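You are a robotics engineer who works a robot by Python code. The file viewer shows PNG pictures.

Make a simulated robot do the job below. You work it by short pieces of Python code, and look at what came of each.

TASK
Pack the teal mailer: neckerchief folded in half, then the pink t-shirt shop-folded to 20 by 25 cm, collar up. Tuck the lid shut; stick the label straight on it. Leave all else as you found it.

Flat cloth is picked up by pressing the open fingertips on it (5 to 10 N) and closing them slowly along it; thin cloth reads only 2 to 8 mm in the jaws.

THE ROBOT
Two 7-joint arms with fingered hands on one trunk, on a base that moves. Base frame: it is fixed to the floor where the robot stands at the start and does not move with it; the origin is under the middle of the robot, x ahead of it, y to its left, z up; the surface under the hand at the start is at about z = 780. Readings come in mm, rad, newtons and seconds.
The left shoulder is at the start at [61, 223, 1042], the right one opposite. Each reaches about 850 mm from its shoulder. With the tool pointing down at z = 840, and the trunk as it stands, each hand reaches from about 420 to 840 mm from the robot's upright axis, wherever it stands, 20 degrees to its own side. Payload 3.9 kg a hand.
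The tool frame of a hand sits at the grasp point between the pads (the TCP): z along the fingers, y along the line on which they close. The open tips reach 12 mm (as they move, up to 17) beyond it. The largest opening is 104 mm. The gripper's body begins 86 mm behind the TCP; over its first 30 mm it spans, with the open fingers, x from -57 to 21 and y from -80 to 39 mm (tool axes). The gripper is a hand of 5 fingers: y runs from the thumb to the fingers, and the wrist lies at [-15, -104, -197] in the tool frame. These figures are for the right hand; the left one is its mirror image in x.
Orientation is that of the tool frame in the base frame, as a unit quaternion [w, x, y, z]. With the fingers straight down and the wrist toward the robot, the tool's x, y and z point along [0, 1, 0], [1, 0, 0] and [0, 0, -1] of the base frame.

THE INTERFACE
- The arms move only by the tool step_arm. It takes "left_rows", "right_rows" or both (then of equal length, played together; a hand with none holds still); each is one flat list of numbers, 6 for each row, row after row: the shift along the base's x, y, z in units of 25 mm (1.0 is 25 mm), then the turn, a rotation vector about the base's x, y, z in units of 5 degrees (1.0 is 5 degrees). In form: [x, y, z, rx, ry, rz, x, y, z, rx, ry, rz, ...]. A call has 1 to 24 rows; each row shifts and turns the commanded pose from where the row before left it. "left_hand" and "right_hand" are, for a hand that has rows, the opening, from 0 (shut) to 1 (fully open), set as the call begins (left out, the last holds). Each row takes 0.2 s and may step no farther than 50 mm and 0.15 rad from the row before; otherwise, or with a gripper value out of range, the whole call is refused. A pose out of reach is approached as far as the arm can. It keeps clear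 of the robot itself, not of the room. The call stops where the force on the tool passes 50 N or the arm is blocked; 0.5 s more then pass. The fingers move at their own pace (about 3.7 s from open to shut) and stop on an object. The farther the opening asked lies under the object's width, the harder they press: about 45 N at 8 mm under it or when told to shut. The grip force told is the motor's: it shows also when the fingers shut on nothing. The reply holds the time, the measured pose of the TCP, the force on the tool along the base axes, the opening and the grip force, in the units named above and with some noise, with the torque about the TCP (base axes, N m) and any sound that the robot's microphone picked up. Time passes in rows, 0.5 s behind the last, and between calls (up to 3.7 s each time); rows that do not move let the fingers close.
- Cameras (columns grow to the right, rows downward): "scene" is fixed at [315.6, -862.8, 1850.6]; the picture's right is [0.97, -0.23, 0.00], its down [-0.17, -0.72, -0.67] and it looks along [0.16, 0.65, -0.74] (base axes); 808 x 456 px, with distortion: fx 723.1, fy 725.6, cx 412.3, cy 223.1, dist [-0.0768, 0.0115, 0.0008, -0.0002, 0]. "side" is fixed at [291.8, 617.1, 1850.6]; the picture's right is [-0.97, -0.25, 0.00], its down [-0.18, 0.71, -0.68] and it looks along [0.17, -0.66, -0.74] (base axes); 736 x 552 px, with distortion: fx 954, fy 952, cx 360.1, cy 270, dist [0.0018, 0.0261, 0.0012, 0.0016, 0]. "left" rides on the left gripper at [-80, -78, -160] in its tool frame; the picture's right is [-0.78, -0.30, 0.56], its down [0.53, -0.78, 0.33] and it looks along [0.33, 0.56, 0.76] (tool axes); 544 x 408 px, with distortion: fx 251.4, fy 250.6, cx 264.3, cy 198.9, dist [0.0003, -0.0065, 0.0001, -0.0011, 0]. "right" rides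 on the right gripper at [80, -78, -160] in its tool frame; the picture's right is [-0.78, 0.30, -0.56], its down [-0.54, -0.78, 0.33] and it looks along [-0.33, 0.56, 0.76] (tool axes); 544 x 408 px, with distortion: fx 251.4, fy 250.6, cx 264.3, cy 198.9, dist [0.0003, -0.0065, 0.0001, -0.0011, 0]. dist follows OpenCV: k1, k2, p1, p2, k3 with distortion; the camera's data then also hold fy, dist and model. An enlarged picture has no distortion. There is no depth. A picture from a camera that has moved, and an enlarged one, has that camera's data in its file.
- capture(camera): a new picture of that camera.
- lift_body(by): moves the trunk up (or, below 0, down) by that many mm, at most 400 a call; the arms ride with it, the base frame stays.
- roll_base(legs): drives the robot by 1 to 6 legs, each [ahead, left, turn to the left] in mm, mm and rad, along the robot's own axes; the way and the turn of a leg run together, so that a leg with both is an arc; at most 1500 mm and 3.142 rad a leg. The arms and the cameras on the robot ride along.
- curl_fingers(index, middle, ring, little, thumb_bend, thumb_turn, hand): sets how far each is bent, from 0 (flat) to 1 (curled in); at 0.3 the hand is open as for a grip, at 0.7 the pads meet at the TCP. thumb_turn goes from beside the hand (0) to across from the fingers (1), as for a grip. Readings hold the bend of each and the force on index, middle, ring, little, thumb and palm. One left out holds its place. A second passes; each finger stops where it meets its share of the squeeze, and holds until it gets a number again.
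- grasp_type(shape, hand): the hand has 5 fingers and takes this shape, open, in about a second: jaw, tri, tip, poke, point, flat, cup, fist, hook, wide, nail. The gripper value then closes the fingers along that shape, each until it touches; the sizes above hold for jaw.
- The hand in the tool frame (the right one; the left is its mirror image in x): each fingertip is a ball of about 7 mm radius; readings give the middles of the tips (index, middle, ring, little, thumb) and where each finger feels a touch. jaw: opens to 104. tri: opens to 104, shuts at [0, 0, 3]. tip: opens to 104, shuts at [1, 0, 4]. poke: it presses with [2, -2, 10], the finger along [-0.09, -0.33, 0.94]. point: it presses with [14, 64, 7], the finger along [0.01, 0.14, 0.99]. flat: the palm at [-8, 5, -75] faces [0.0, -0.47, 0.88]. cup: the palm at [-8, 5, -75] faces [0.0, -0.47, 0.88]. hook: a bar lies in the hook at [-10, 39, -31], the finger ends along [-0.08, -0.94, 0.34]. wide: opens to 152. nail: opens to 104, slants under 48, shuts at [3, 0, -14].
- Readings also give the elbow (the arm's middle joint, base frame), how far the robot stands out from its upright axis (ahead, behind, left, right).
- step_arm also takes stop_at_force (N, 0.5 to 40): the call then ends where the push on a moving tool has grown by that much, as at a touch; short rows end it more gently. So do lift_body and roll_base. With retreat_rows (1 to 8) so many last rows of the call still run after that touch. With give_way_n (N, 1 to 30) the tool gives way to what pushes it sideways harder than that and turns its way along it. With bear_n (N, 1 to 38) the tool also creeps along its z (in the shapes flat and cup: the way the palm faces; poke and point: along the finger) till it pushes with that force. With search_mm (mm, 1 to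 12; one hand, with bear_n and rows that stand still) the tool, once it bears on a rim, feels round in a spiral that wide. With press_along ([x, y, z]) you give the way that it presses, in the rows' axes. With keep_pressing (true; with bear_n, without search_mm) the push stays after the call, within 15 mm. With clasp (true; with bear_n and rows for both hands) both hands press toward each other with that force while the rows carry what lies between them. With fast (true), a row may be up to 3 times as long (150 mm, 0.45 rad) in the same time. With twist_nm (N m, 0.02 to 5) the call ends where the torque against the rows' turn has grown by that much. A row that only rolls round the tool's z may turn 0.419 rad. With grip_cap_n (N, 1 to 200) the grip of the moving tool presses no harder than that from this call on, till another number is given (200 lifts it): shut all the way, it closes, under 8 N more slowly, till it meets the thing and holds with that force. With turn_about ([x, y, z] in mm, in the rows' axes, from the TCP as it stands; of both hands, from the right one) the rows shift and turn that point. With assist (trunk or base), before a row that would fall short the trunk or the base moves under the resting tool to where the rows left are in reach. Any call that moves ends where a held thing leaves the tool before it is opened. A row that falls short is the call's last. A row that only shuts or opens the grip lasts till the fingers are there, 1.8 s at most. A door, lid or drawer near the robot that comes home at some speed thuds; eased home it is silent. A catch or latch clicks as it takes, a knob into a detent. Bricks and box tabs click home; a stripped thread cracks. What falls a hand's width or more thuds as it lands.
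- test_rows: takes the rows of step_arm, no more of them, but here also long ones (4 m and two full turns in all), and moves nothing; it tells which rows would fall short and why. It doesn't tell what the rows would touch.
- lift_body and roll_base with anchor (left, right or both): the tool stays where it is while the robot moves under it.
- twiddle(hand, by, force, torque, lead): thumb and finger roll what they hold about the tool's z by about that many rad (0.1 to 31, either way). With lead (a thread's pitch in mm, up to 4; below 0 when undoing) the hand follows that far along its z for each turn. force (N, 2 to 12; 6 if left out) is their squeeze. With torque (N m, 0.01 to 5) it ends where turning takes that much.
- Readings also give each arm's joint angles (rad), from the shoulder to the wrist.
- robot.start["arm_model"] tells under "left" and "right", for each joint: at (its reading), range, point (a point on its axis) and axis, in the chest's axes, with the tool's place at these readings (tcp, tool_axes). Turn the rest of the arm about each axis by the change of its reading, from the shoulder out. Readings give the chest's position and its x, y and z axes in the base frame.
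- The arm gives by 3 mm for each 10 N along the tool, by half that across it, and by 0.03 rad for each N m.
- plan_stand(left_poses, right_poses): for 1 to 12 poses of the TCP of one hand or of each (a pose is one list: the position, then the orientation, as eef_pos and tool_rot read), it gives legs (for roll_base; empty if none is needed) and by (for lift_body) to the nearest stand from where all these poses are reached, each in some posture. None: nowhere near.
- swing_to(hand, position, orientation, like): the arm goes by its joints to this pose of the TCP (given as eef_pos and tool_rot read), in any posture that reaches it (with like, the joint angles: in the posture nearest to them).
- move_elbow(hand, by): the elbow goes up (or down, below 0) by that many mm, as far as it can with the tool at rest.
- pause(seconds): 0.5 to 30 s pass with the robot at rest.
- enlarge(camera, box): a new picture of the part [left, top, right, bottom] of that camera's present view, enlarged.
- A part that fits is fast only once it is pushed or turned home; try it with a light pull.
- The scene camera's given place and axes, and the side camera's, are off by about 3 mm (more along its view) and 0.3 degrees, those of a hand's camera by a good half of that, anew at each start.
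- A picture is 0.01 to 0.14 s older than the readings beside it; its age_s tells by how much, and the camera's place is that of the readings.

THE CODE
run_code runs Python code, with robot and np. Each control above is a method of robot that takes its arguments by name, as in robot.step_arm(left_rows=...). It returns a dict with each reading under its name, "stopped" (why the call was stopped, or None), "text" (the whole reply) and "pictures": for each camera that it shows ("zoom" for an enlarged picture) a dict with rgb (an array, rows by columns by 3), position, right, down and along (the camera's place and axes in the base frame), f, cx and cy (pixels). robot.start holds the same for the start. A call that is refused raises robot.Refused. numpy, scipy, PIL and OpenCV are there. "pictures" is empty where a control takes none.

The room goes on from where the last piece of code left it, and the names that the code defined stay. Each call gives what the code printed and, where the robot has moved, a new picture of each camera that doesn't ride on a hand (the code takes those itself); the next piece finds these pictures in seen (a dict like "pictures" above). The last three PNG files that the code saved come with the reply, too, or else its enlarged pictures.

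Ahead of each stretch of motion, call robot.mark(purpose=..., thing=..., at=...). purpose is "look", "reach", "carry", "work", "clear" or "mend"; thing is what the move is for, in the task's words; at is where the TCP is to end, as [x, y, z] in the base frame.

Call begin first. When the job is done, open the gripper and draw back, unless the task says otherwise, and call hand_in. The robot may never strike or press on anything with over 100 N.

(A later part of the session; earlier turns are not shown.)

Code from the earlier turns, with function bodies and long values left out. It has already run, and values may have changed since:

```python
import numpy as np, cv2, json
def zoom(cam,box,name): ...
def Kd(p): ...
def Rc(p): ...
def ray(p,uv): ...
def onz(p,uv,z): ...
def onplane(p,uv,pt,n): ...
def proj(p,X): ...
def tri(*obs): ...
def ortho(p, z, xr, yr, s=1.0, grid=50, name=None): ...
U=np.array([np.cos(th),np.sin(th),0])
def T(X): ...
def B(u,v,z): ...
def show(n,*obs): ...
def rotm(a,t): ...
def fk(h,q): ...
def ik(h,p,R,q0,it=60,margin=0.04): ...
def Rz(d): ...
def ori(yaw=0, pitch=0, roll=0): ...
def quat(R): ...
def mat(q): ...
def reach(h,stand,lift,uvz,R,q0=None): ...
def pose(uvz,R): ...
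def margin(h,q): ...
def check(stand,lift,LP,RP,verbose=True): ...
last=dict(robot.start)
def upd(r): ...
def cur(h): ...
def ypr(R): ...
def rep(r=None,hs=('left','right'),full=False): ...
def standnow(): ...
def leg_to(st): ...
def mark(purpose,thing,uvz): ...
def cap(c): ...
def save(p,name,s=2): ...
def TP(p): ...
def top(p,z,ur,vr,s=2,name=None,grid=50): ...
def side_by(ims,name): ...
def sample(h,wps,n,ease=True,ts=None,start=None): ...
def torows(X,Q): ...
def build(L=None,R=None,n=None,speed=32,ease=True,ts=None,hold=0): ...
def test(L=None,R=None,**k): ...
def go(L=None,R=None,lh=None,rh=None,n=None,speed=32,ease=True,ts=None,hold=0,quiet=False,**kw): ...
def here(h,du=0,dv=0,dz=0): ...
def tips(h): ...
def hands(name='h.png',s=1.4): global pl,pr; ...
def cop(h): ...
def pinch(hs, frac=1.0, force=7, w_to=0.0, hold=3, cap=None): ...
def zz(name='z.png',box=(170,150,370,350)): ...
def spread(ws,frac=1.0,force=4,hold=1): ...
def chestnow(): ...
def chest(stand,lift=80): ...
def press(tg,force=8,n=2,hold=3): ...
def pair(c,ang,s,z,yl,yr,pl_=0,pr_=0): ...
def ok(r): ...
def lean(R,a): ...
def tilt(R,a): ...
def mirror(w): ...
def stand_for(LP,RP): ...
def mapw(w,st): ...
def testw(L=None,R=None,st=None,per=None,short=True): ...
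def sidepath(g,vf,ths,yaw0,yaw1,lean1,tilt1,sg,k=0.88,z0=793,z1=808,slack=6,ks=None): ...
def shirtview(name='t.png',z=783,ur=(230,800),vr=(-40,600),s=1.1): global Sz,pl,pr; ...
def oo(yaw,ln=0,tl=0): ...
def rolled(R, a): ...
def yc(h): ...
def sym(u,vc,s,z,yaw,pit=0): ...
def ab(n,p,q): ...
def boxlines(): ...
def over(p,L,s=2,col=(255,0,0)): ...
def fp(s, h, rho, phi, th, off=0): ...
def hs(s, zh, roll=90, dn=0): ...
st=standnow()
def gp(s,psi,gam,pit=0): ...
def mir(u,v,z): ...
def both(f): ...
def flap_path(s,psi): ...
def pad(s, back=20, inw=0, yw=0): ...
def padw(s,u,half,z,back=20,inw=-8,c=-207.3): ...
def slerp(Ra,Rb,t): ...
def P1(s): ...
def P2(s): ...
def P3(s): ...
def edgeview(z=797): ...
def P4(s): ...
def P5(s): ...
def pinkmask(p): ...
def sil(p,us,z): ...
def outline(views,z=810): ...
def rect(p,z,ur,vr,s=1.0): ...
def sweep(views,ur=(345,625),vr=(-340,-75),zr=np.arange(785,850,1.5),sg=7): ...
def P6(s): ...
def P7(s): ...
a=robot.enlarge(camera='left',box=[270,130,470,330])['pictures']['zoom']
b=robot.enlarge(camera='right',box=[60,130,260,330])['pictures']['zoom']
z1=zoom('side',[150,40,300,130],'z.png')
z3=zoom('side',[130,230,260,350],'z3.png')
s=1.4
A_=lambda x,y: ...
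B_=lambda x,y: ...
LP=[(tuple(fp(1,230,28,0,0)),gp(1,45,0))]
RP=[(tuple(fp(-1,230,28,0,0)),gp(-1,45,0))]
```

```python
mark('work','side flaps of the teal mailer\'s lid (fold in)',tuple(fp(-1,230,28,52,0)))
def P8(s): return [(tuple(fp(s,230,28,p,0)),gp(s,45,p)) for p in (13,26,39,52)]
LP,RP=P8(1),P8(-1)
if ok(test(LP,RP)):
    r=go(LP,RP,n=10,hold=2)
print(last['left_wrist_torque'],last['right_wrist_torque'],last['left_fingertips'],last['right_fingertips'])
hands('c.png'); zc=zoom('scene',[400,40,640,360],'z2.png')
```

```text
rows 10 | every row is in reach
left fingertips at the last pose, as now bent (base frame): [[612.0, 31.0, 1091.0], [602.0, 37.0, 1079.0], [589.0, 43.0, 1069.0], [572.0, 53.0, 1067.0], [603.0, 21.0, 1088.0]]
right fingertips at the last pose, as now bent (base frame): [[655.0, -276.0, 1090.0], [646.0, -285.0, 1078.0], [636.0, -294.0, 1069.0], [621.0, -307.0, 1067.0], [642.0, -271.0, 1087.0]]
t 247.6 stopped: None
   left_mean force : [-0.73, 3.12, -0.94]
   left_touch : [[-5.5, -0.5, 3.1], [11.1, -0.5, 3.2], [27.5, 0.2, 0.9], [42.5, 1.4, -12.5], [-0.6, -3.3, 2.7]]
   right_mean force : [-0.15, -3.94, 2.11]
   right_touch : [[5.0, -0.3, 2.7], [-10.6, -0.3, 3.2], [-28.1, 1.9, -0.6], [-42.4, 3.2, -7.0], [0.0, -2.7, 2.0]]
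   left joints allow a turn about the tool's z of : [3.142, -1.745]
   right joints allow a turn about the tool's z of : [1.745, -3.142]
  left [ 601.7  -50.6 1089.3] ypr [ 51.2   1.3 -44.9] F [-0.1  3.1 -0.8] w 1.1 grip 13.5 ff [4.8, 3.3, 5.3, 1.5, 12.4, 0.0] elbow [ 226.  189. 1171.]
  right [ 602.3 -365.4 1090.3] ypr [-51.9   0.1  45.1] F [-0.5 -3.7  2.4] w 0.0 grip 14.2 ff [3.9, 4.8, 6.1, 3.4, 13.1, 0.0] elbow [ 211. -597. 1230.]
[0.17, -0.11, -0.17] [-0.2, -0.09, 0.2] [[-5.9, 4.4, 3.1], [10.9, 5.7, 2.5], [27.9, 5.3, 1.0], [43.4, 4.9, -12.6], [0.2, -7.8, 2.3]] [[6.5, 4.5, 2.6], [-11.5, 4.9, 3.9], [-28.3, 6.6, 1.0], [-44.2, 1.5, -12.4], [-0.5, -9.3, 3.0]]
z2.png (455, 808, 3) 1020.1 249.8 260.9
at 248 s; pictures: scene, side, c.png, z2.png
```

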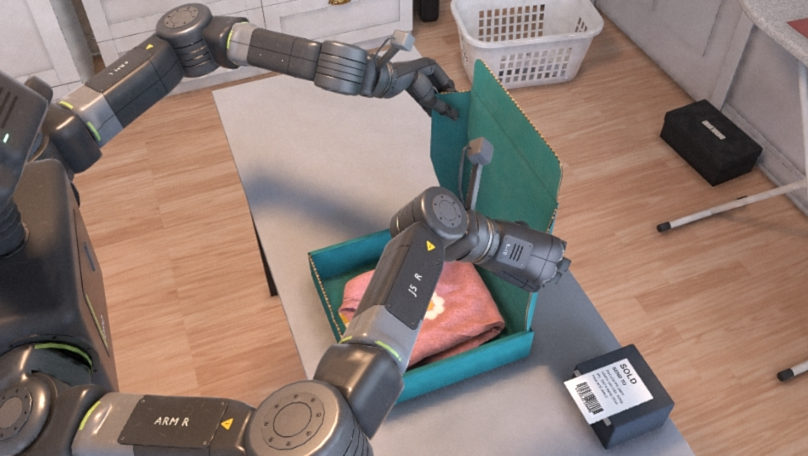

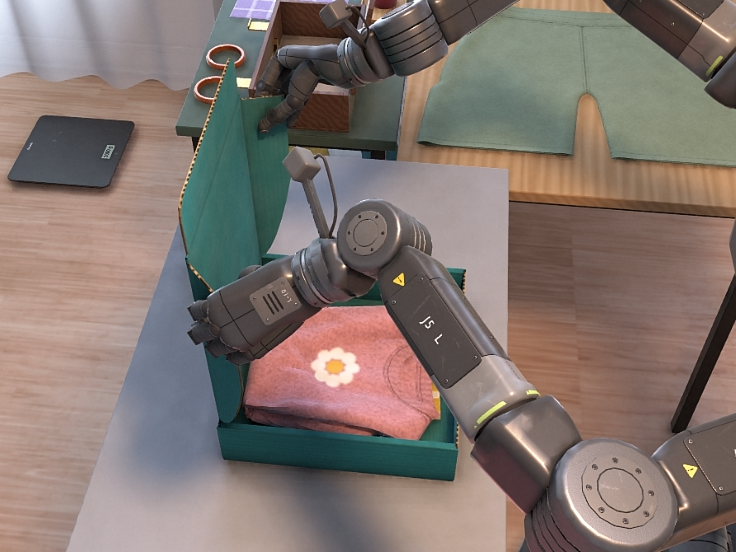

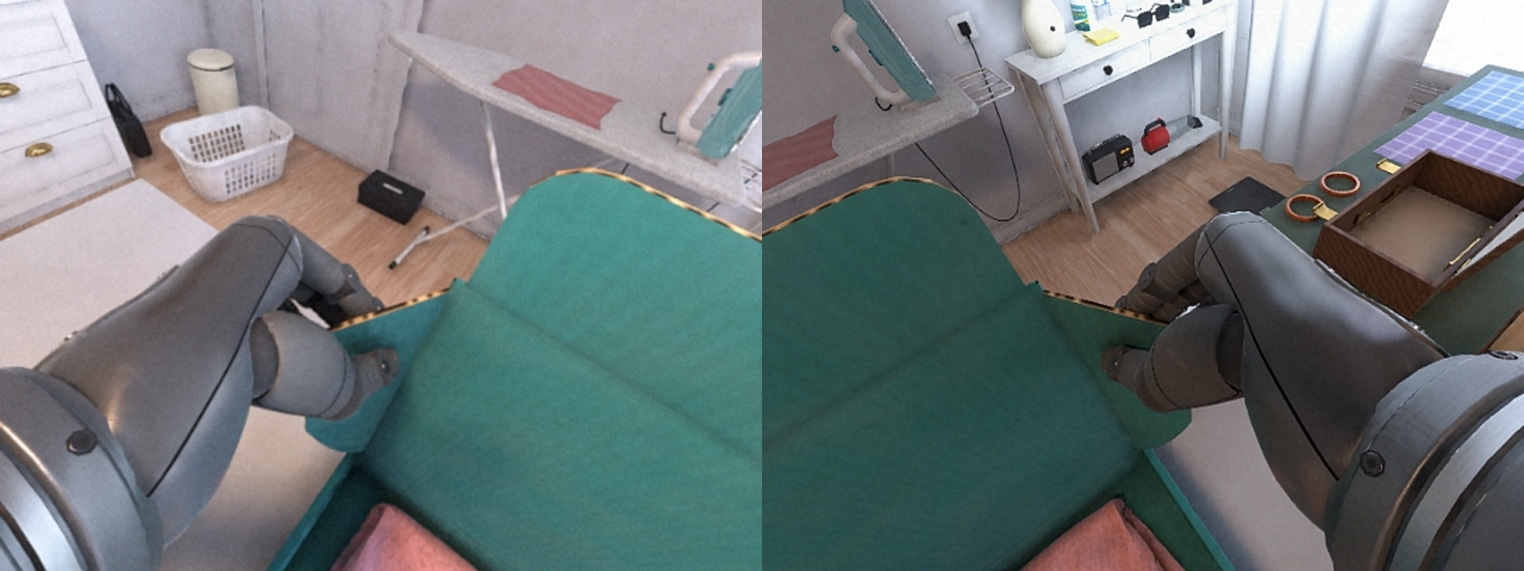

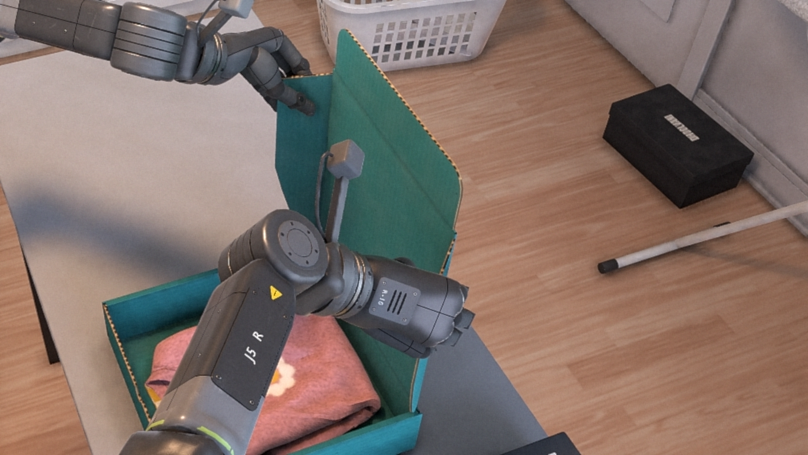

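```python
zs=zoom('side',[200,200,520,500],'z.png'); zc=zoom('scene',[300,200,600,420],'z2.png')
def flapw(s,phi,beta,w,th=0,lead=0,tl=None,rho=47,h=210,off=7):
    R=tilt(gp(s,45,phi+lead)@rotm([1,0,0],np.radians(beta)),th if tl is None else tl)
    ring=np.array([27.5*s,6.5+w*0.51,0.5])
    return (tuple(fp(s,h,rho,phi,th,off)-T(R@ring)),R)
q=last['right_joint angles']; print(q)
for args in [dict(phi=52,beta=0,w=0),dict(phi=66,beta=0,w=0,lead=-3),dict(phi=75,beta=20,w=17,lead=0),dict(phi=85,beta=45,w=35,lead=3),dict(phi=95,beta=70,w=52,lead=7),dict(phi=103,beta=90,w=68,lead=10),dict(phi=103,beta=90,w=68,lead=10,th=22,tl=15),dict(phi=103,beta=90,w=68,lead=10,th=45,tl=30)]:
    X,R=flapw(-1,**args)
    q,ep,er,pts=reach('right',st,80,X,R,q)
    print(np.round(X),'err %.1f %.1f'%(ep,er),q.round(2),'elbow',pts[3].round(),'wrist',pts[5].round(),'cam',(np.array(X)+T(R@np.array([80,-78,-160]))).round())
```

```text
z.png (550, 736, 3) 1746.8 368.4 128.5
z2.png (455, 808, 3) 1487.0 325.1 47.6
[2.035, 0.623, -1.866, 1.555, 0.96, -1.105, 2.328]
[ 603. -363. 1089.] err 0.0 0.0 [ 2.03  0.62 -1.87  1.55  0.96 -1.1   2.33] elbow [ 214. -595. 1228.] wrist [ 420. -373. 1218.] cam [ 510. -336. 1258.]
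[ 599. -357. 1089.] err 0.1 0.0 [ 2.04  0.53 -1.87  1.54  0.94 -1.3   2.51] elbow [ 227. -567. 1236.] wrist [ 417. -332. 1218.] cam [ 513. -313. 1258.]
[ 592. -347. 1092.] err 0.1 0.0 [ 2.01  0.59 -1.78  1.51  1.12 -1.21  2.47] elbow [ 220. -585. 1226.] wrist [ 423. -360. 1238.] cam [ 521. -347. 1274.]
[ 585. -339. 1101.] err 0.2 0.0 [ 1.95  0.71 -1.67  1.52  1.31 -1.03  2.41] elbow [ 206. -617. 1204.] wrist [ 425. -411. 1241.] cam [ 524. -400. 1276.]
[ 577. -337. 1110.] err 0.2 0.0 [ 1.83  0.82 -1.57  1.56  1.45 -0.8   2.37] elbow [ 188. -647. 1173.] wrist [ 420. -457. 1217.] cam [ 518. -451. 1258.]
[ 568. -338. 1118.] err 0.0 0.0 [ 1.71  0.91 -1.5   1.6   1.57 -0.56  2.29] elbow [ 172. -666. 1143.] wrist [ 413. -487. 1181.] cam [ 507. -486. 1229.]
[ 481. -338. 1081.] err 0.0 0.0 [ 1.43  1.14 -1.4   2.03  0.67 -0.36  2.91] elbow [ 108. -709. 1098.] wrist [ 314. -487. 1102.] cam [ 393. -486. 1173.]
[ 410. -338. 1011.] err 0.2 0.0 [ 0.39  1.03 -0.59  2.17 -0.01 -0.25  2.95] elbow [  27. -696.  965.] wrist [ 244. -487.  989.] cam [ 301. -486. 1078.]
at 248 s; pictures: z.png, z2.png
```

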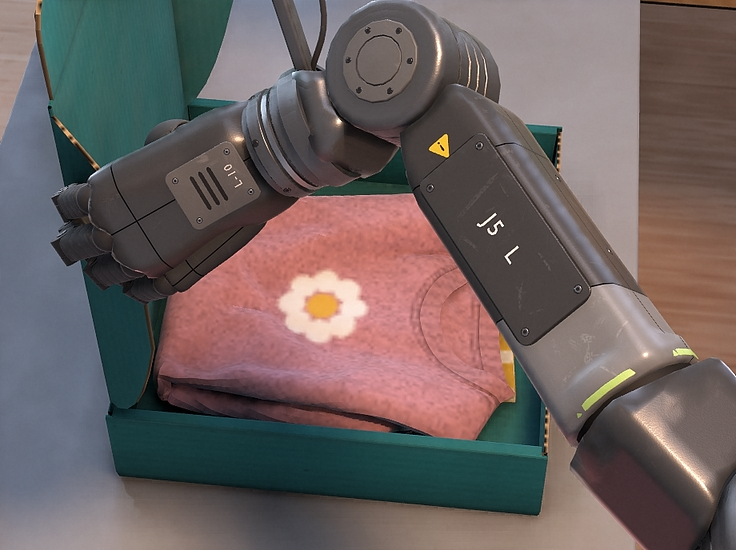

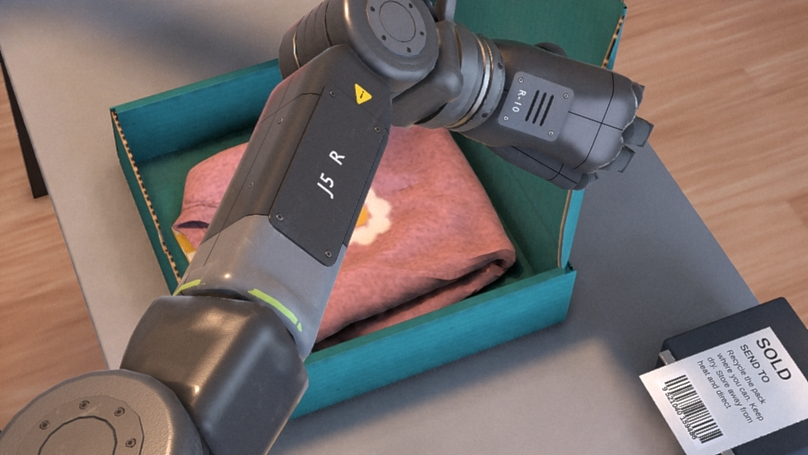

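```python
show('FL',(zs,(545,452)),(zc,(110,109)))
HU=618.5
def rows_from(h,wps):
    p0,R0_=cur(h); X=np.array([p0]+[B(*w[0]) for w in wps]); Q=np.array([R0_]+[w[1] for w in wps]); return torows(X,Q)
def play(L=None,R=None,lh=None,rh=None,hold=0,check=True,quiet=False,**kw):
    a={h+'_rows':rows_from(h,w)+[0.]*(6*hold) for h,w in (('left',L),('right',R)) if w is not None}
    if check:
        t=robot.test_rows(**a)
        if not ok(t): print(t['text']); return None
    if lh is not None:a['left_hand']=float(lh)
    if rh is not None:a['right_hand']=float(rh)
    r=upd(robot.step_arm(**a,**kw))
    if not quiet: rep(r,[h for h,w in(('left',L),('right',R)) if w is not None])
    return r
def P9a(s): return [flapw(s,p,0,0,th=-1.5,lead=l) for p,l in ((56,0),(62,-1.5),(67,-3))]
def P9b(s):
    W=[];n=14
    for i in range(1,n+1):
        t=i/n; w=min(68,28*(0.2*i+0.12))
        W.append(flapw(s,67+36*min(1,t*1.15),90*t,w,th=-1.5+4*t,tl=0,lead=-3+13*t,rho=47-6*t,h=210-6*t))
    return W
r=testw(P9a(1)+P9b(1),P9a(-1)+P9b(-1),per=1)
if ok(r):
    r=play(P9a(1),P9a(-1),check=False)
    if not r.get('stopped'): r=play(P9b(1),P9b(-1),lh=0.65,rh=0.65,hold=2)
print(tips('left'),tips('right'))
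hands('c.png'); zc=zoom('scene',[380,40,640,400],'z2.png'); zs=zoom('side',[150,40,480,490],'z.png')
```

```text
FL [330.6 -15.2 861.3] table [325.5 -59.9 861.3] [2.2, 2.2]
per 1 | every row is in reach
t 248.9 stopped: None
   left_touch : [[-5.1, 1.4, 4.8], [10.7, 0.0, 3.5], [28.1, 0.2, 1.9], None, [0.0, -1.7, 3.6]]
   right_touch : [[5.4, 0.2, 3.6], [-9.8, 1.6, 3.6], [-28.1, 1.2, -0.4], [-40.4, 1.8, -8.1], [0.0, -1.9, 2.5]]
   left joints allow a turn about the tool's z of : [3.84, -1.396]
   right joints allow a turn about the tool's z of : [1.396, -6.283]
  left [ 598.7  -57.5 1089.7] ypr [ 65.2  -1.5 -43.8] F [-0.5  5.3 -1.2] w 0.0 grip 14.1 ff [6.1, 3.9, 5.9, 0.1, 11.0, 0.0] elbow [ 242.  157. 1183.]
  right [ 598.6 -357.4 1090.2] ypr [-64.6  -0.7  43.8] F [ 0.  -5.9  2.9] w 0.0 grip 14.4 ff [6.2, 6.2, 5.1, 1.8, 11.5, 0.0] elbow [ 226. -562. 1243.]
t 252.7 stopped: None
   left_mean force : [-2.05, 6.43, -2.32]
   left_touch : [None, [16.7, 35.7, 11.7], None, None, None]
   right_mean force : [0.61, -6.35, -0.51]
   right_touch : [[10.9, 45.2, 10.8], [-6.8, 34.8, 11.9], None, None, None]
   left joints allow a turn about the tool's z of : [3.142, -1.92]
   right joints allow a turn about the tool's z of : [1.92, -3.142]
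  left [ 558.8  -76.  1108.3] ypr [113.  -89.8 -44.7] F [-1.1  4.1 -2.4] w 65.5 grip 0.1 ff [0.0, 4.5, 0.0, 0.0, 0.1, 0.0] elbow [ 175.  253. 1084.]
  right [ 559.2 -338.4 1107.1] ypr [-113.2  -90.1   44.5] F [-0.3 -4.3  0.4] w 63.7 grip 0.1 ff [1.6, 2.3, 0.0, 0.0, 0.1, 0.0] elbow [ 164. -672. 1146.]
[[ 590.6  -66.5 1083.2]
 [ 575.9  -73.2 1074.3]
 [ 567.2  -73.6 1059.1]
 [ 553.9  -64.1 1048.9]
 [ 533.1  -90.1 1138.3]] [[ 592.7 -348.  1082.6]
 [ 576.1 -341.2 1074.4]
 [ 567.5 -342.  1058. ]
 [ 554.1 -350.5 1046.8]
 [ 533.7 -324.3 1136.8]]
z2.png (455, 808, 3) 906.2 279.7 231.8
z.png (550, 736, 3) 1164.0 423.2 281.6
at 254 s; pictures: scene, side, c.png, z2.png, z.png
```

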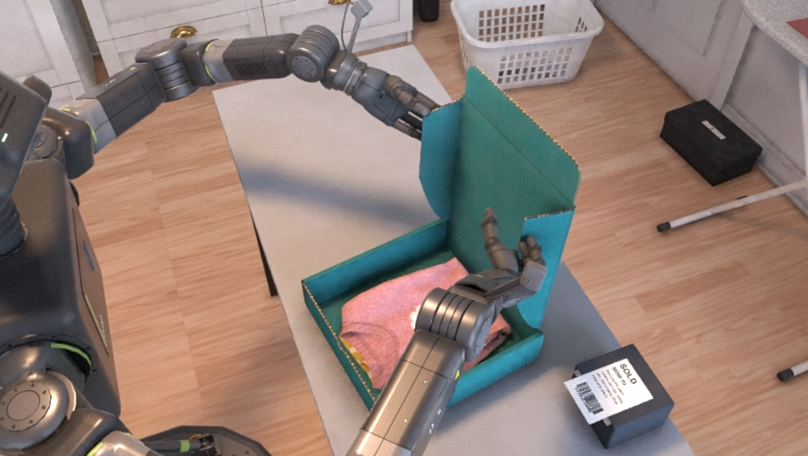

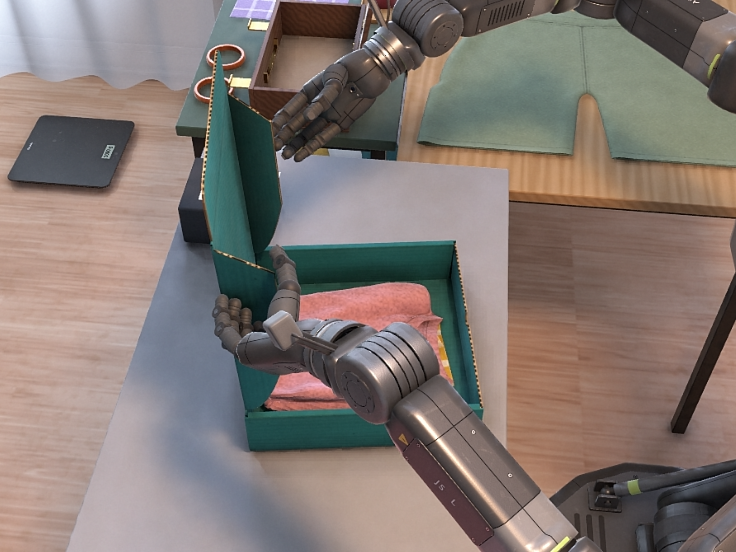

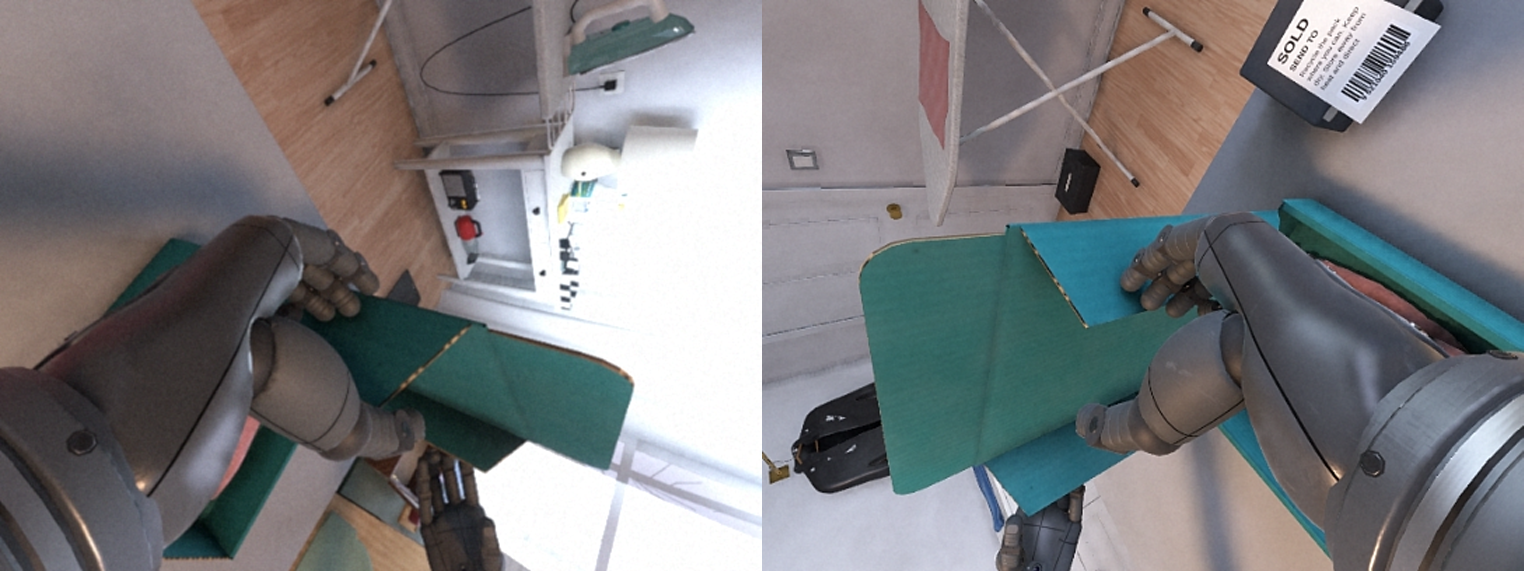

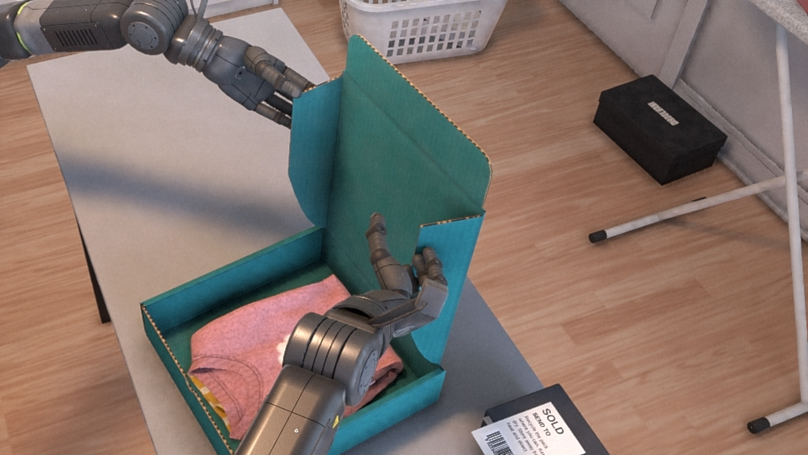

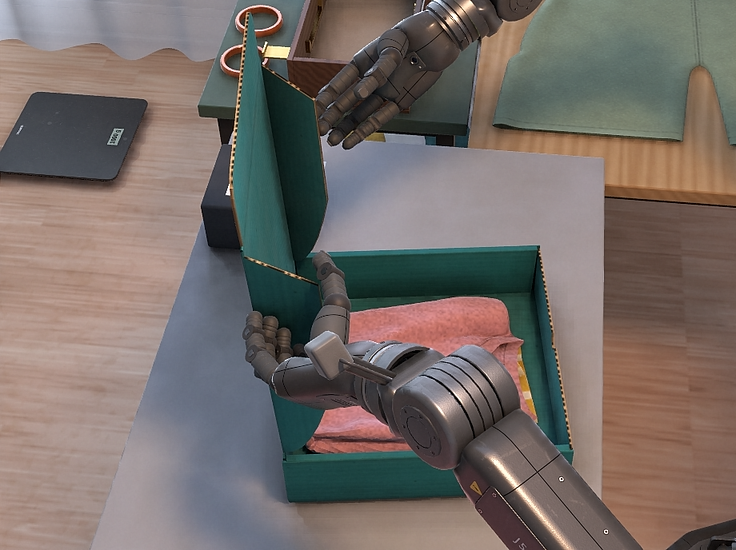

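```python
print(last['left_touch'],last['right_touch'])
show('FL',(zs,(571,450)),(zc,(141,304)))
show('BLtop',(zs,(284,459)),(zc,(318,226)))
show('Llidcorner',(zs,(243,256)),(zc,(341,76)))
show('Lflapcorner',(zs,(318,284)),(zc,(294,99)))
show('Rlidcorner',(zs,(263,60)),(zc,(484,212)))
show('Rflapcorner',(zs,(316,100)),(zc,(420,225)))
z1=zoom('scene',[400,60,600,260],'z.png'); z3=zoom('side',[170,40,370,300],'z2.png')
```

```text
[None, [16.7, 35.7, 11.7], None, None, None] [[10.9, 45.2, 10.8], [-6.8, 34.8, 11.9], None, None, None]
FL [311.3 -76.4 863.4] table [ 298.1 -117.9  863.4] [1.7, 1.7]
BLtop [587.9   7.3 864.4] table [583.5 -72.6 864.4] [4.2, 4.2]
Llidcorner [ 603.7   -2.8 1146.2] table [ 597.7  -84.7 1146.2] [2.1, 2.1]
Lflapcorner [ 541.5   -7.2 1124.2] table [ 535.5  -80.6 1124.2] [1.1, 1.1]
Rlidcorner [ 683.1 -265.3 1146.6] table [ 640.8 -355.6 1146.6] [1.8, 1.8]
Rflapcorner [ 621.9 -245.9 1122.2] table [ 582.8 -328.  1122.2] [0.5, 0.5]
z.png (455, 808, 3) 1637.6 203.3 371.6
z2.png (550, 736, 3) 2013.4 558.3 486.9
at 254 s; pictures: z.png, z2.png
```

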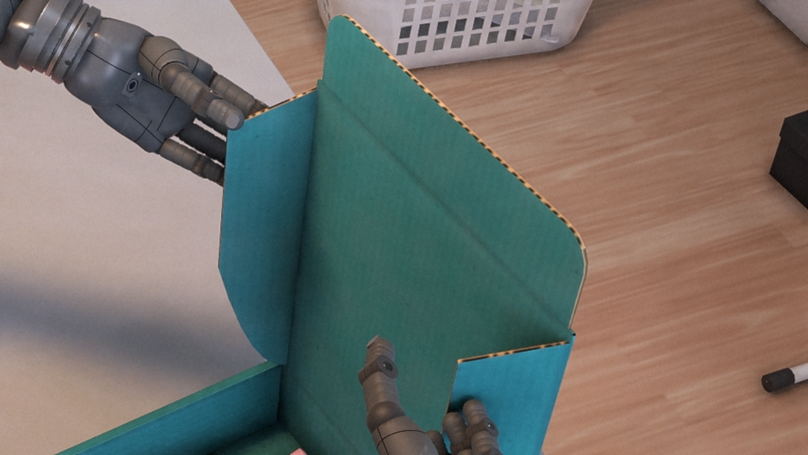

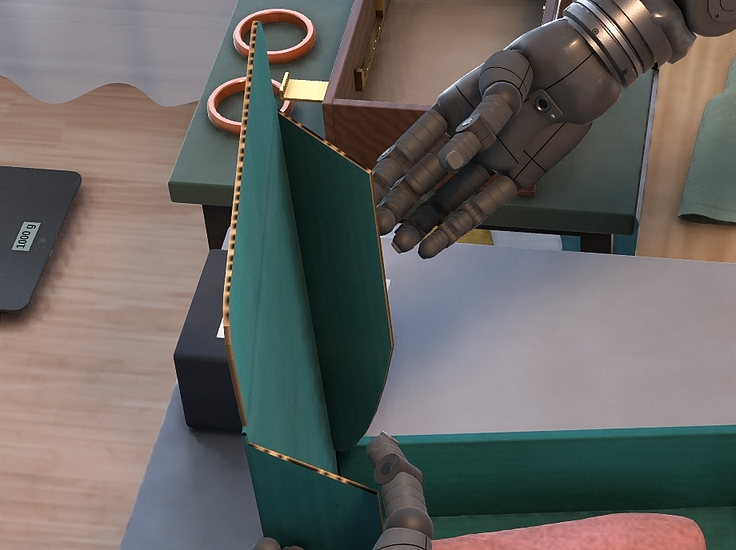

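```python
LP=[here('left',0,20,0)]; RP=[here('right',0,-42,0)]
if ok(test(LP,RP)): go(LP,RP,n=6,hold=1)
print(tips('left'),tips('right'))
hands('c.png'); zc=zoom('scene',[280,40,640,440],'z2.png'); zs=zoom('side',[150,30,500,490],'z.png')
```

```text
rows 1 | every row is in reach
left fingertips at the last pose, as now bent (base frame): [[593.0, 30.0, 1084.0], [582.0, 24.0, 1073.0], [571.0, 22.0, 1059.0], [556.0, 28.0, 1049.0], [538.0, -1.0, 1139.0]]
right fingertips at the last pose, as now bent (base frame): [[638.0, -302.0, 1082.0], [627.0, -300.0, 1070.0], [614.0, -301.0, 1058.0], [602.0, -312.0, 1047.0], [578.0, -289.0, 1137.0]]
t 255.2 stopped: None
   right_touch : [None, [-11.1, 41.9, 12.1], None, None, None]
   left joints allow a turn about the tool's z of : [3.142, -1.92]
   right joints allow a turn about the tool's z of : [1.745, -2.967]
  left [ 558.4  -59.8 1109.4] ypr [112.7 -90.1 -44.7] F [-1.4 -0.6 -1.4] w 68.0 grip 0.1 ff [0.0, 0.0, 0.0, 0.1, 0.1, 0.1] elbow [ 168.  260. 1083.]
  right [ 558.9 -378.9 1106.3] ypr [-112.8  -90.1   44.4] F [-0.7 -0.6 -0.6] w 66.2 grip 0.0 ff [0.0, 0.6, 0.1, 0.1, 0.1, 0.1] elbow [ 147. -686. 1136.]
[[ 590.4  -50.7 1084.3]
 [ 579.   -55.5 1072.6]
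 [ 567.   -57.7 1060.2]
 [ 553.8  -48.1 1049.9]
 [ 532.6  -73.6 1139.4]] [[ 590.8 -388.  1080.7]
 [ 580.5 -382.7 1069.2]
 [ 567.1 -382.3 1057.2]
 [ 553.8 -390.9 1046. ]
 [ 533.2 -364.9 1136.1]]
z2.png (455, 808, 3) 814.7 349.0 208.3
z.png (550, 736, 3) 1138.8 410.1 287.3
at 255 s; pictures: scene, side, c.png, z2.png, z.png
```

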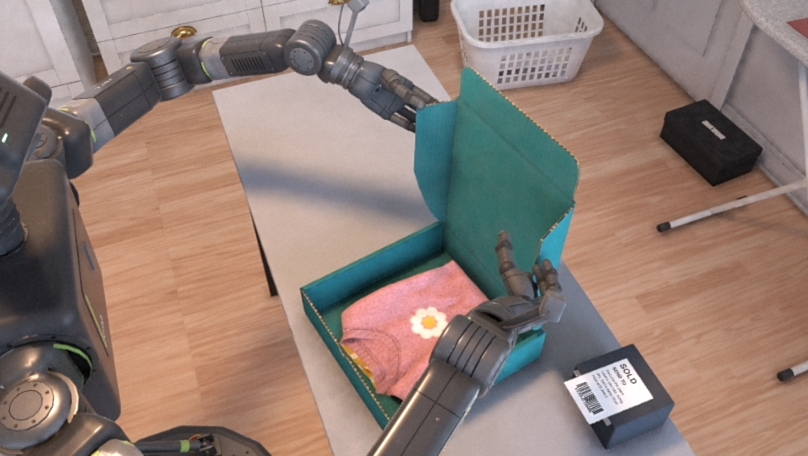

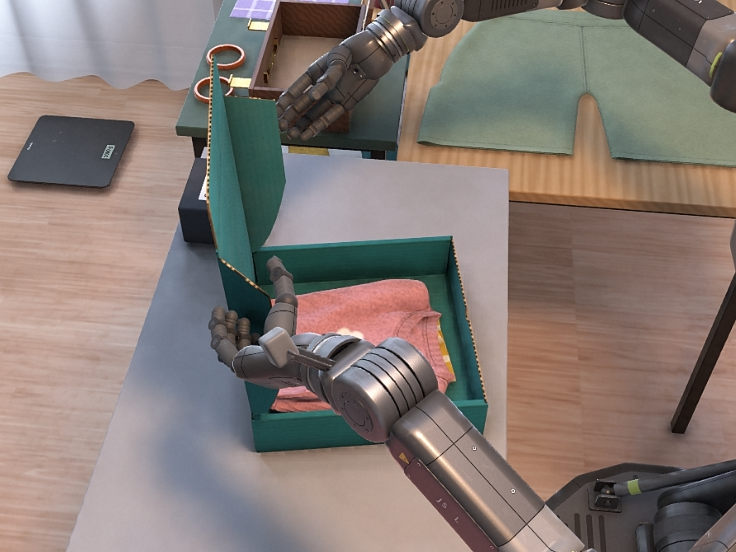

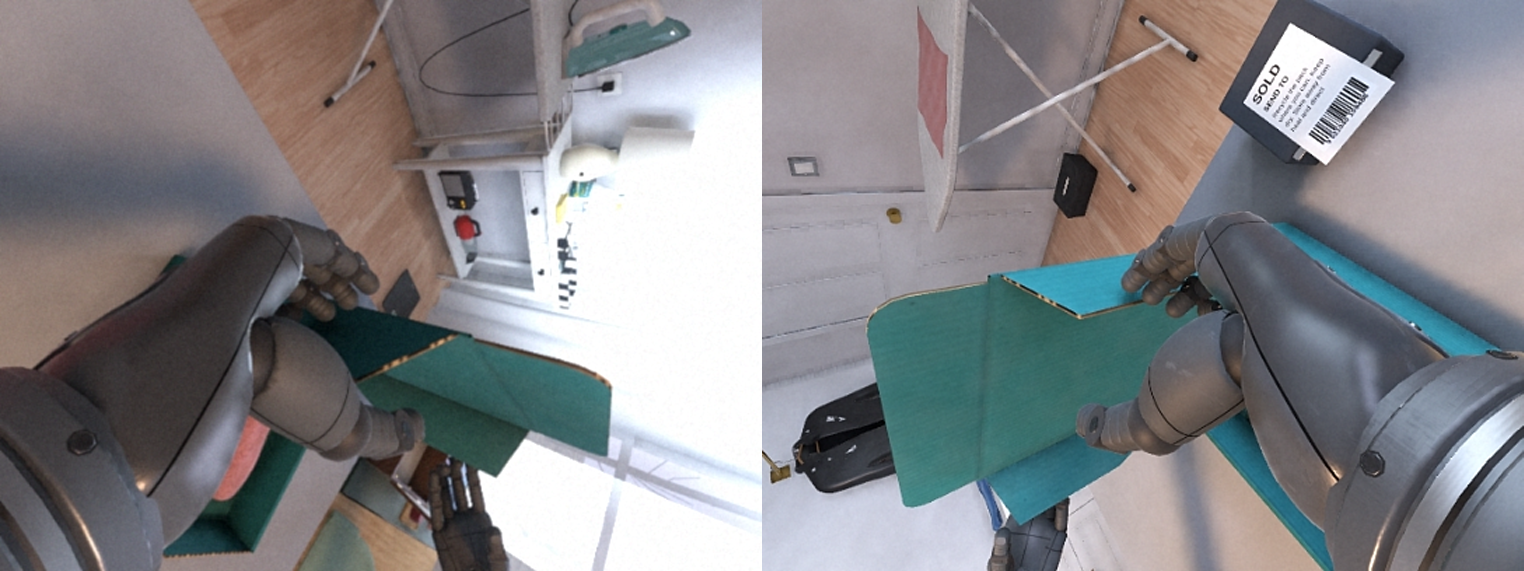

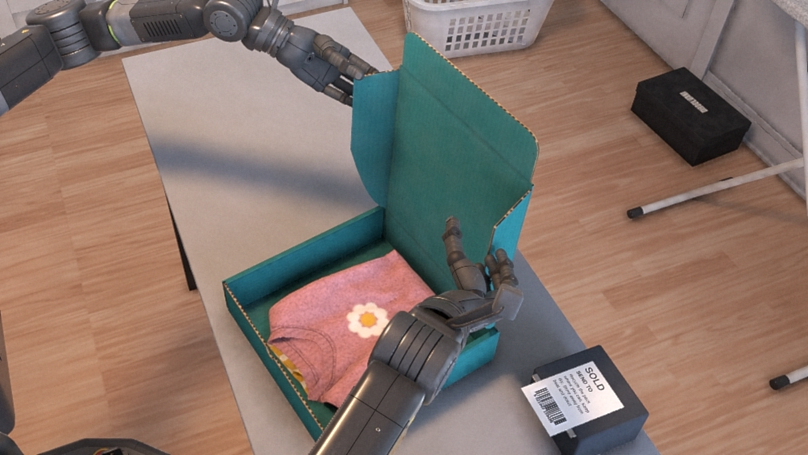

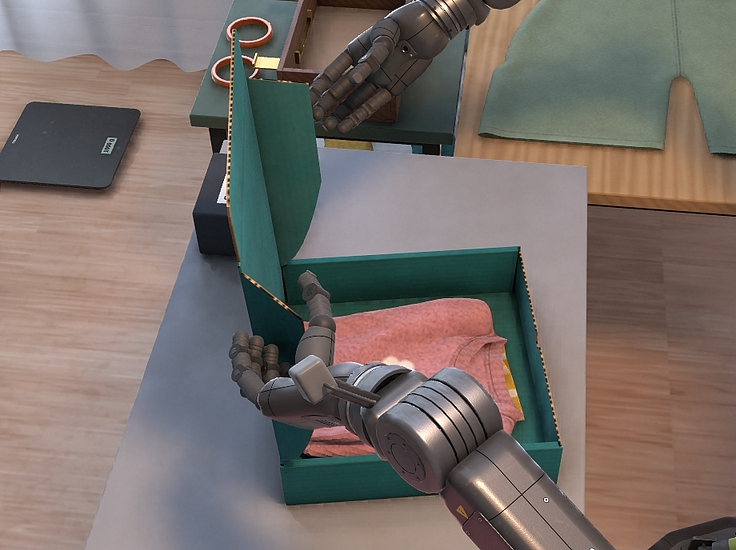

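```python
X={}
X['FL']=show('FL',(zs,(560,447)),(zc,(224,281)))
X['BL']=show('BL',(zs,(281,465)),(zc,(380,207)))
X['Ll']=show('Llidcorner',(zs,(240,268)),(zc,(399,66)))
X['Lf']=show('Lflapcorner',(zs,(302,319)),(zc,(355,80)))
X['Rl']=show('Rlidcorner',(zs,(248,78)),(zc,(532,186)))
X['Rf']=show('Rflapcorner',(zs,(309,84)),(zc,(496,226)))
X={k:T(v) for k,v in X.items()}
d=X['Ll']-X['Rl']; yb=np.degrees(np.arctan2(d[1],d[0]))-90; print('yaw',yb, 'wall',np.degrees(np.arctan2(*(X['BL']-X['FL'])[[1,0]])))
for k,l,s_ in (('Lf','Ll',1),('Rf','Rl',-1)):
    d=Rz(-yb)@(X[k]-X[l]); print(k,d.round(1),np.degrees(np.arctan2(-d[0],s_*d[1])))
print(T(onz(zs,(519,247),860)))
```

```text
FL [307.9 -87.4 858.6] table [ 293.2 -128.4  858.6] [0.8, 0.8]
BL [581.6   6.  857.5] table [577.  -73.  857.5] [3.8, 3.8]
Llidcorner [ 596.9    2.4 1146.7] table [ 591.7  -78.6 1146.7] [1.2, 1.2]
Lflapcorner [ 538.1   21.  1118.2] table [ 536.   -52.2 1118.2] [0.5, 0.5]
Rlidcorner [ 686.2 -255.8 1143.7] table [ 645.1 -346.6 1143.7] [2.2, 2.2]
Rflapcorner [ 632.2 -288.1 1121.9] table [ 587.3 -371.2 1121.9] [1.3, 1.3]
yaw 11.268813075659097 wall 11.045683601085566
Lf [-49.5  36.8 -28.5] 53.37174704725506
Rf [-61.5 -12.8 -21.8] 78.21394077107675
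[ 351.1 -417.7  860. ]
at 255 s; pictures: none, as the robot has not moved
```

```python
def boxR(bp): return Rz(bp[2])
def bpt(bp,x): return np.array([bp[0],bp[1],0])+Rz(bp[2])@np.array(x,float)   # box frame: origin under the hinge's middle
HW=137.75
def lidax(th):
    th=np.radians(th); return np.array([-np.sin(th),0,np.cos(th)]),np.array([-np.cos(th),0,-np.sin(th)])
def flapframe(bp,s,phi,th):
    eh,n=lidax(th); e=np.array([0,s,0.]); p=np.radians(phi)
    return bpt(bp,[0,s*HW,859]),boxR(bp)@eh,boxR(bp)@(np.cos(p)*e+np.sin(p)*n),boxR(bp)@(np.sin(p)*e-np.cos(p)*n)
TT=Rz(-7.8)
TIP={1:np.array(last['left_fingertips']),-1:np.array(last['right_fingertips'])}; print(TIP)
def pushw(bp,s,phi,th,R,rho,h=210,off=7):
    o,eh,er,eo=flapframe(bp,s,phi,th); t=TIP[s][:3]@(TT@R).T
    d=(t-t[1])@eo; mid=o+h*eh+rho*er+(off-d.min())*eo
    return (tuple(mid-t[1]),R)
def where(bp,s,phi,th):
    o,eh,er,eo=flapframe(bp,s,phi,th); t=tips('left' if s==1 else 'right')-o
    print(s,np.c_[t@eh,t@er,t@eo].round(0).tolist())
bp0=(609.5,-217,11.2); where(bp0,1,53.4,-1.7); where(bp0,-1,78,-1.7)
RL,RR=cur('left')[1],cur('right')[1]
def lerp(a,b,t): return tuple(np.array(a)*(1-t)+np.array(b)*t)
bp1=(618,-209,3)
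LP=[pushw(bp0,1,53.4,-1.7,RL,41,off=12),pushw(bp0,1,53.4,-1.7,RL,43,off=7)]
RP=[pushw(bp0,-1,76,-1.7,RR,42,off=14),pushw(bp0,-1,76,-1.7,RR,29,off=7)]
for t in (0.33,0.66,1.0):
    bp=lerp(bp0,bp1,t*t)
    LP.append(pushw(bp,1,53.4+50*t,-1.7+5*t*t,RL,43-6*t,off=6)); RP.append(pushw(bp,-1,76+32*t,-1.7+5*t*t,RR,29-4*t,off=6))
print(np.round([here('left')[0]]+[w[0] for w in LP])); print(np.round([here('right')[0]]+[w[0] for w in RP]))
```

```text
{1: array([[ -5.8,  41.1,   3.8],
       [ 11.2,  40.7,   3.8],
       [ 28.4,  41.1,   1.2],
       [ 41.7,  42.4, -12.7],
       [ -0.4, -41.8,   2.8]]), -1: array([[  5.7,  41.4,   3.8],
       [-10.6,  41.5,   4.7],
       [-28. ,  41.3,  -0.1],
       [-42.2,  43. , -13.2],
       [  0.1, -41.6,   3. ]])}
1 [[226.0, 12.0, 27.0], [214.0, 20.0, 18.0], [201.0, 29.0, 12.0], [190.0, 45.0, 15.0], [279.0, 56.0, -19.0]]
-1 [[220.0, 62.0, 14.0], [208.0, 69.0, 5.0], [196.0, 81.0, -1.0], [184.0, 96.0, 2.0], [274.0, 108.0, -31.0]]
[[ 558.  -60. 1109.]
 [ 539.  -50. 1106.]
 [ 535.  -54. 1106.]
 [ 531.  -67. 1106.]
 [ 533.  -77. 1105.]
 [ 541.  -81. 1103.]]
[[ 559. -379. 1106.]
 [ 591. -383. 1107.]
 [ 600. -371. 1107.]
 [ 593. -363. 1107.]
 [ 582. -353. 1106.]
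 [ 566. -343. 1104.]]
at 255 s; pictures: none, as the robot has not moved
```

```python
LP2=[((550,-53,1108),RL)]+LP; RP2=[((568,-388,1106),RR)]+RP
if ok(test(LP2,RP2,ts=[1,2.2,3.2,4.6,6,7.5])): go(LP2,RP2,n=14,ts=[1,2.2,3.2,4.6,6,7.5],hold=2,ease=False)
where(bp1,1,103,3.3); where(bp1,-1,108,3.3)
hands('c.png'); zc=zoom('scene',[280,40,640,440],'z2.png'); zs=zoom('side',[150,30,500,490],'z.png')
```

```text
rows 1 | every row is in reach
left fingertips at the last pose, as now bent (base frame): [[578.0, 7.0, 1078.0], [568.0, 1.0, 1066.0], [556.0, -3.0, 1054.0], [541.0, 5.0, 1043.0], [524.0, -24.0, 1133.0]]
right fingertips at the last pose, as now bent (base frame): [[640.0, -267.0, 1080.0], [629.0, -264.0, 1067.0], [616.0, -264.0, 1056.0], [604.0, -275.0, 1045.0], [580.0, -252.0, 1135.0]]
t 258.9 stopped: None
   left_mean force : [-2.31, 1.87, -0.82]
   left_touch : [None, [15.5, 39.0, 11.8], None, None, None]
   right_mean force : [0.46, -2.16, 0.41]
   right_touch : [[2.0, 45.0, 10.9], None, None, None, None]
   left joints allow a turn about the tool's z of : [6.283, -2.094]
   right joints allow a turn about the tool's z of : [1.745, -2.967]
  left [ 541.1  -80.3 1103.6] ypr [112.7 -89.9 -44.6] F [-1.5  2.1 -0.7] w 68.0 grip 0.1 ff [0.0, 2.5, 0.0, 0.1, 0.0, 0.1] elbow [ 167.  261. 1082.]
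  right [ 565.5 -342.8 1104.6] ypr [-112.9  -90.1   44.5] F [ 0.1 -2.1  0.1] w 68.0 grip 0.1 ff [2.3, 0.0, 0.0, 0.1, 0.0, 0.0] elbow [ 166. -671. 1143.]
1 [[221.0, 24.0, 8.0], [210.0, 37.0, 7.0], [199.0, 49.0, 9.0], [189.0, 60.0, 21.0], [280.0, 82.0, 1.0]]
-1 [[222.0, 12.0, 10.0], [210.0, 26.0, 7.0], [199.0, 39.0, 10.0], [189.0, 50.0, 21.0], [280.0, 72.0, 0.0]]
z2.png (455, 808, 3) 814.7 349.0 208.3
z.png (550, 736, 3) 1138.8 410.1 287.3
at 259 s; pictures: scene, side, c.png, z2.png, z.png
```

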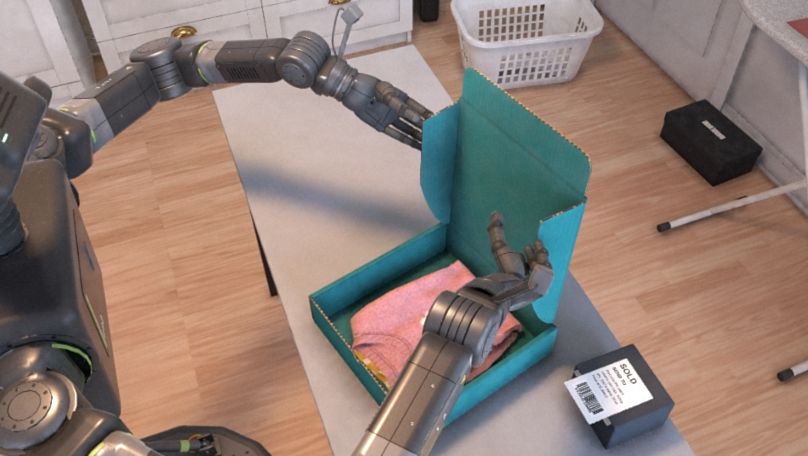

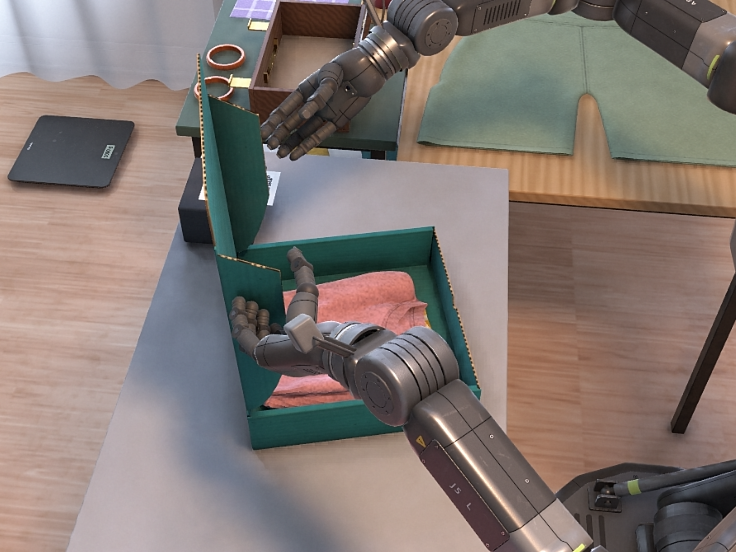

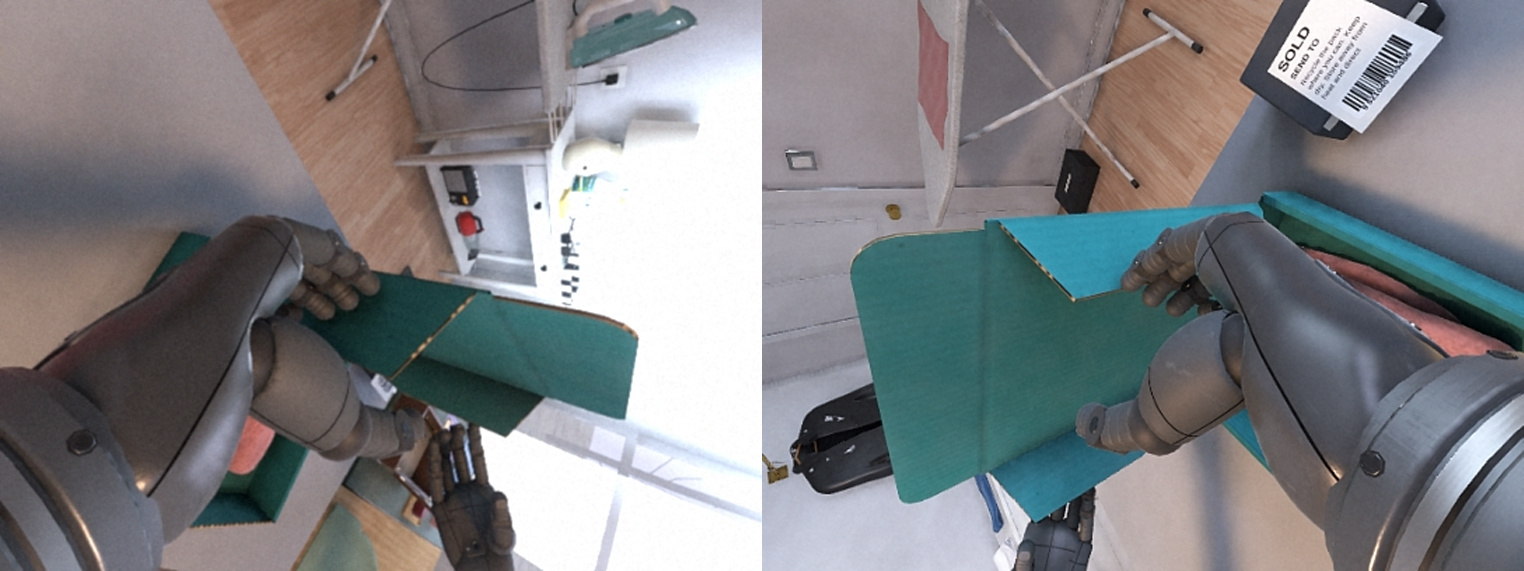

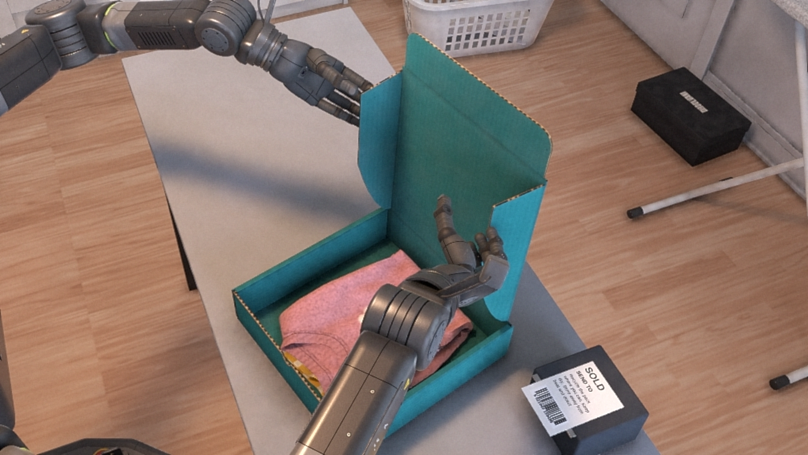

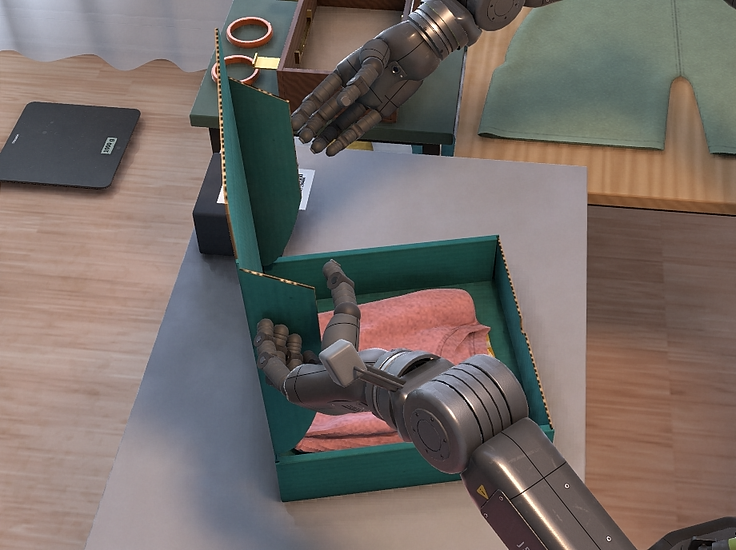

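```python
def boxmeas(pts):
    X={k:T(show(k,(zs,v[0]),(zc,v[1]))) for k,v in pts.items()}
    d=X['Ll']-X['Rl']; yb=np.degrees(np.arctan2(d[1],d[0]))-90; print('yaw',yb)
    for k,l,s_ in (('Lf','Ll',1),('Rf','Rl',-1)):
        if k in X:
            d=Rz(-yb)@(X[k]-X[l]); print(k,d.round(1),np.degrees(np.arctan2(-d[0],s_*d[1])))
    if 'FL' in X:
        hc=X['FL']+Rz(yb)@np.array([294,-11.5-HW,0]); m=Rz(-yb)@((X['Ll']+X['Rl'])/2-hc); print('hinge',hc.round(1),'lid',m.round(1),'theta',np.degrees(np.arctan2(-m[0],m[2])))
    return X
X=boxmeas({'FL':((554,433),(233,291)),'Ll':((239,268),(403,69)),'Lf':((315,288),(361,94)),'Rl':((229,77),(545,182)),'Rf':((290,102),(495,205))})
print(T(onz(zs,(498,236),860)),T(onz(zs,(276,461),860)),T(onz(zc,(509,324),860)))
```

```text
FL [ 317.8 -106.4  854.7] table [ 300.4 -148.5  854.7] [0.1, 0.1]
Ll [ 6.0080e+02 -1.1000e+00  1.1428e+03] table [ 595.1  -82.6 1142.8] [0.0, 0.0]
Lf [ 537.7  -13.9 1120.8] table [ 530.8  -86.7 1120.8] [0.1, 0.1]
Rl [ 704.9 -252.7 1143.4] table [ 664.1 -346.  1143.4] [1.5, 1.5]
Rf [ 642.7 -255.7 1121.3] table [ 602.1 -340.6 1121.3] [1.8, 1.8]
yaw 14.679301109812798
Lf [-63.2  12.3 -22. ] 78.96914525476522
Rf [-58.6  20.9 -22.1] 109.65701730829377
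hinge [ 622.6 -218.4  854.7] lid [  7.8   2.2 288.4] theta -1.5453444658756776
[ 377.8 -433.8  860. ] [586.5 -76.7 860. ] [ 657.4 -356.2  860. ]
at 259 s; pictures: none, as the robot has not moved
```

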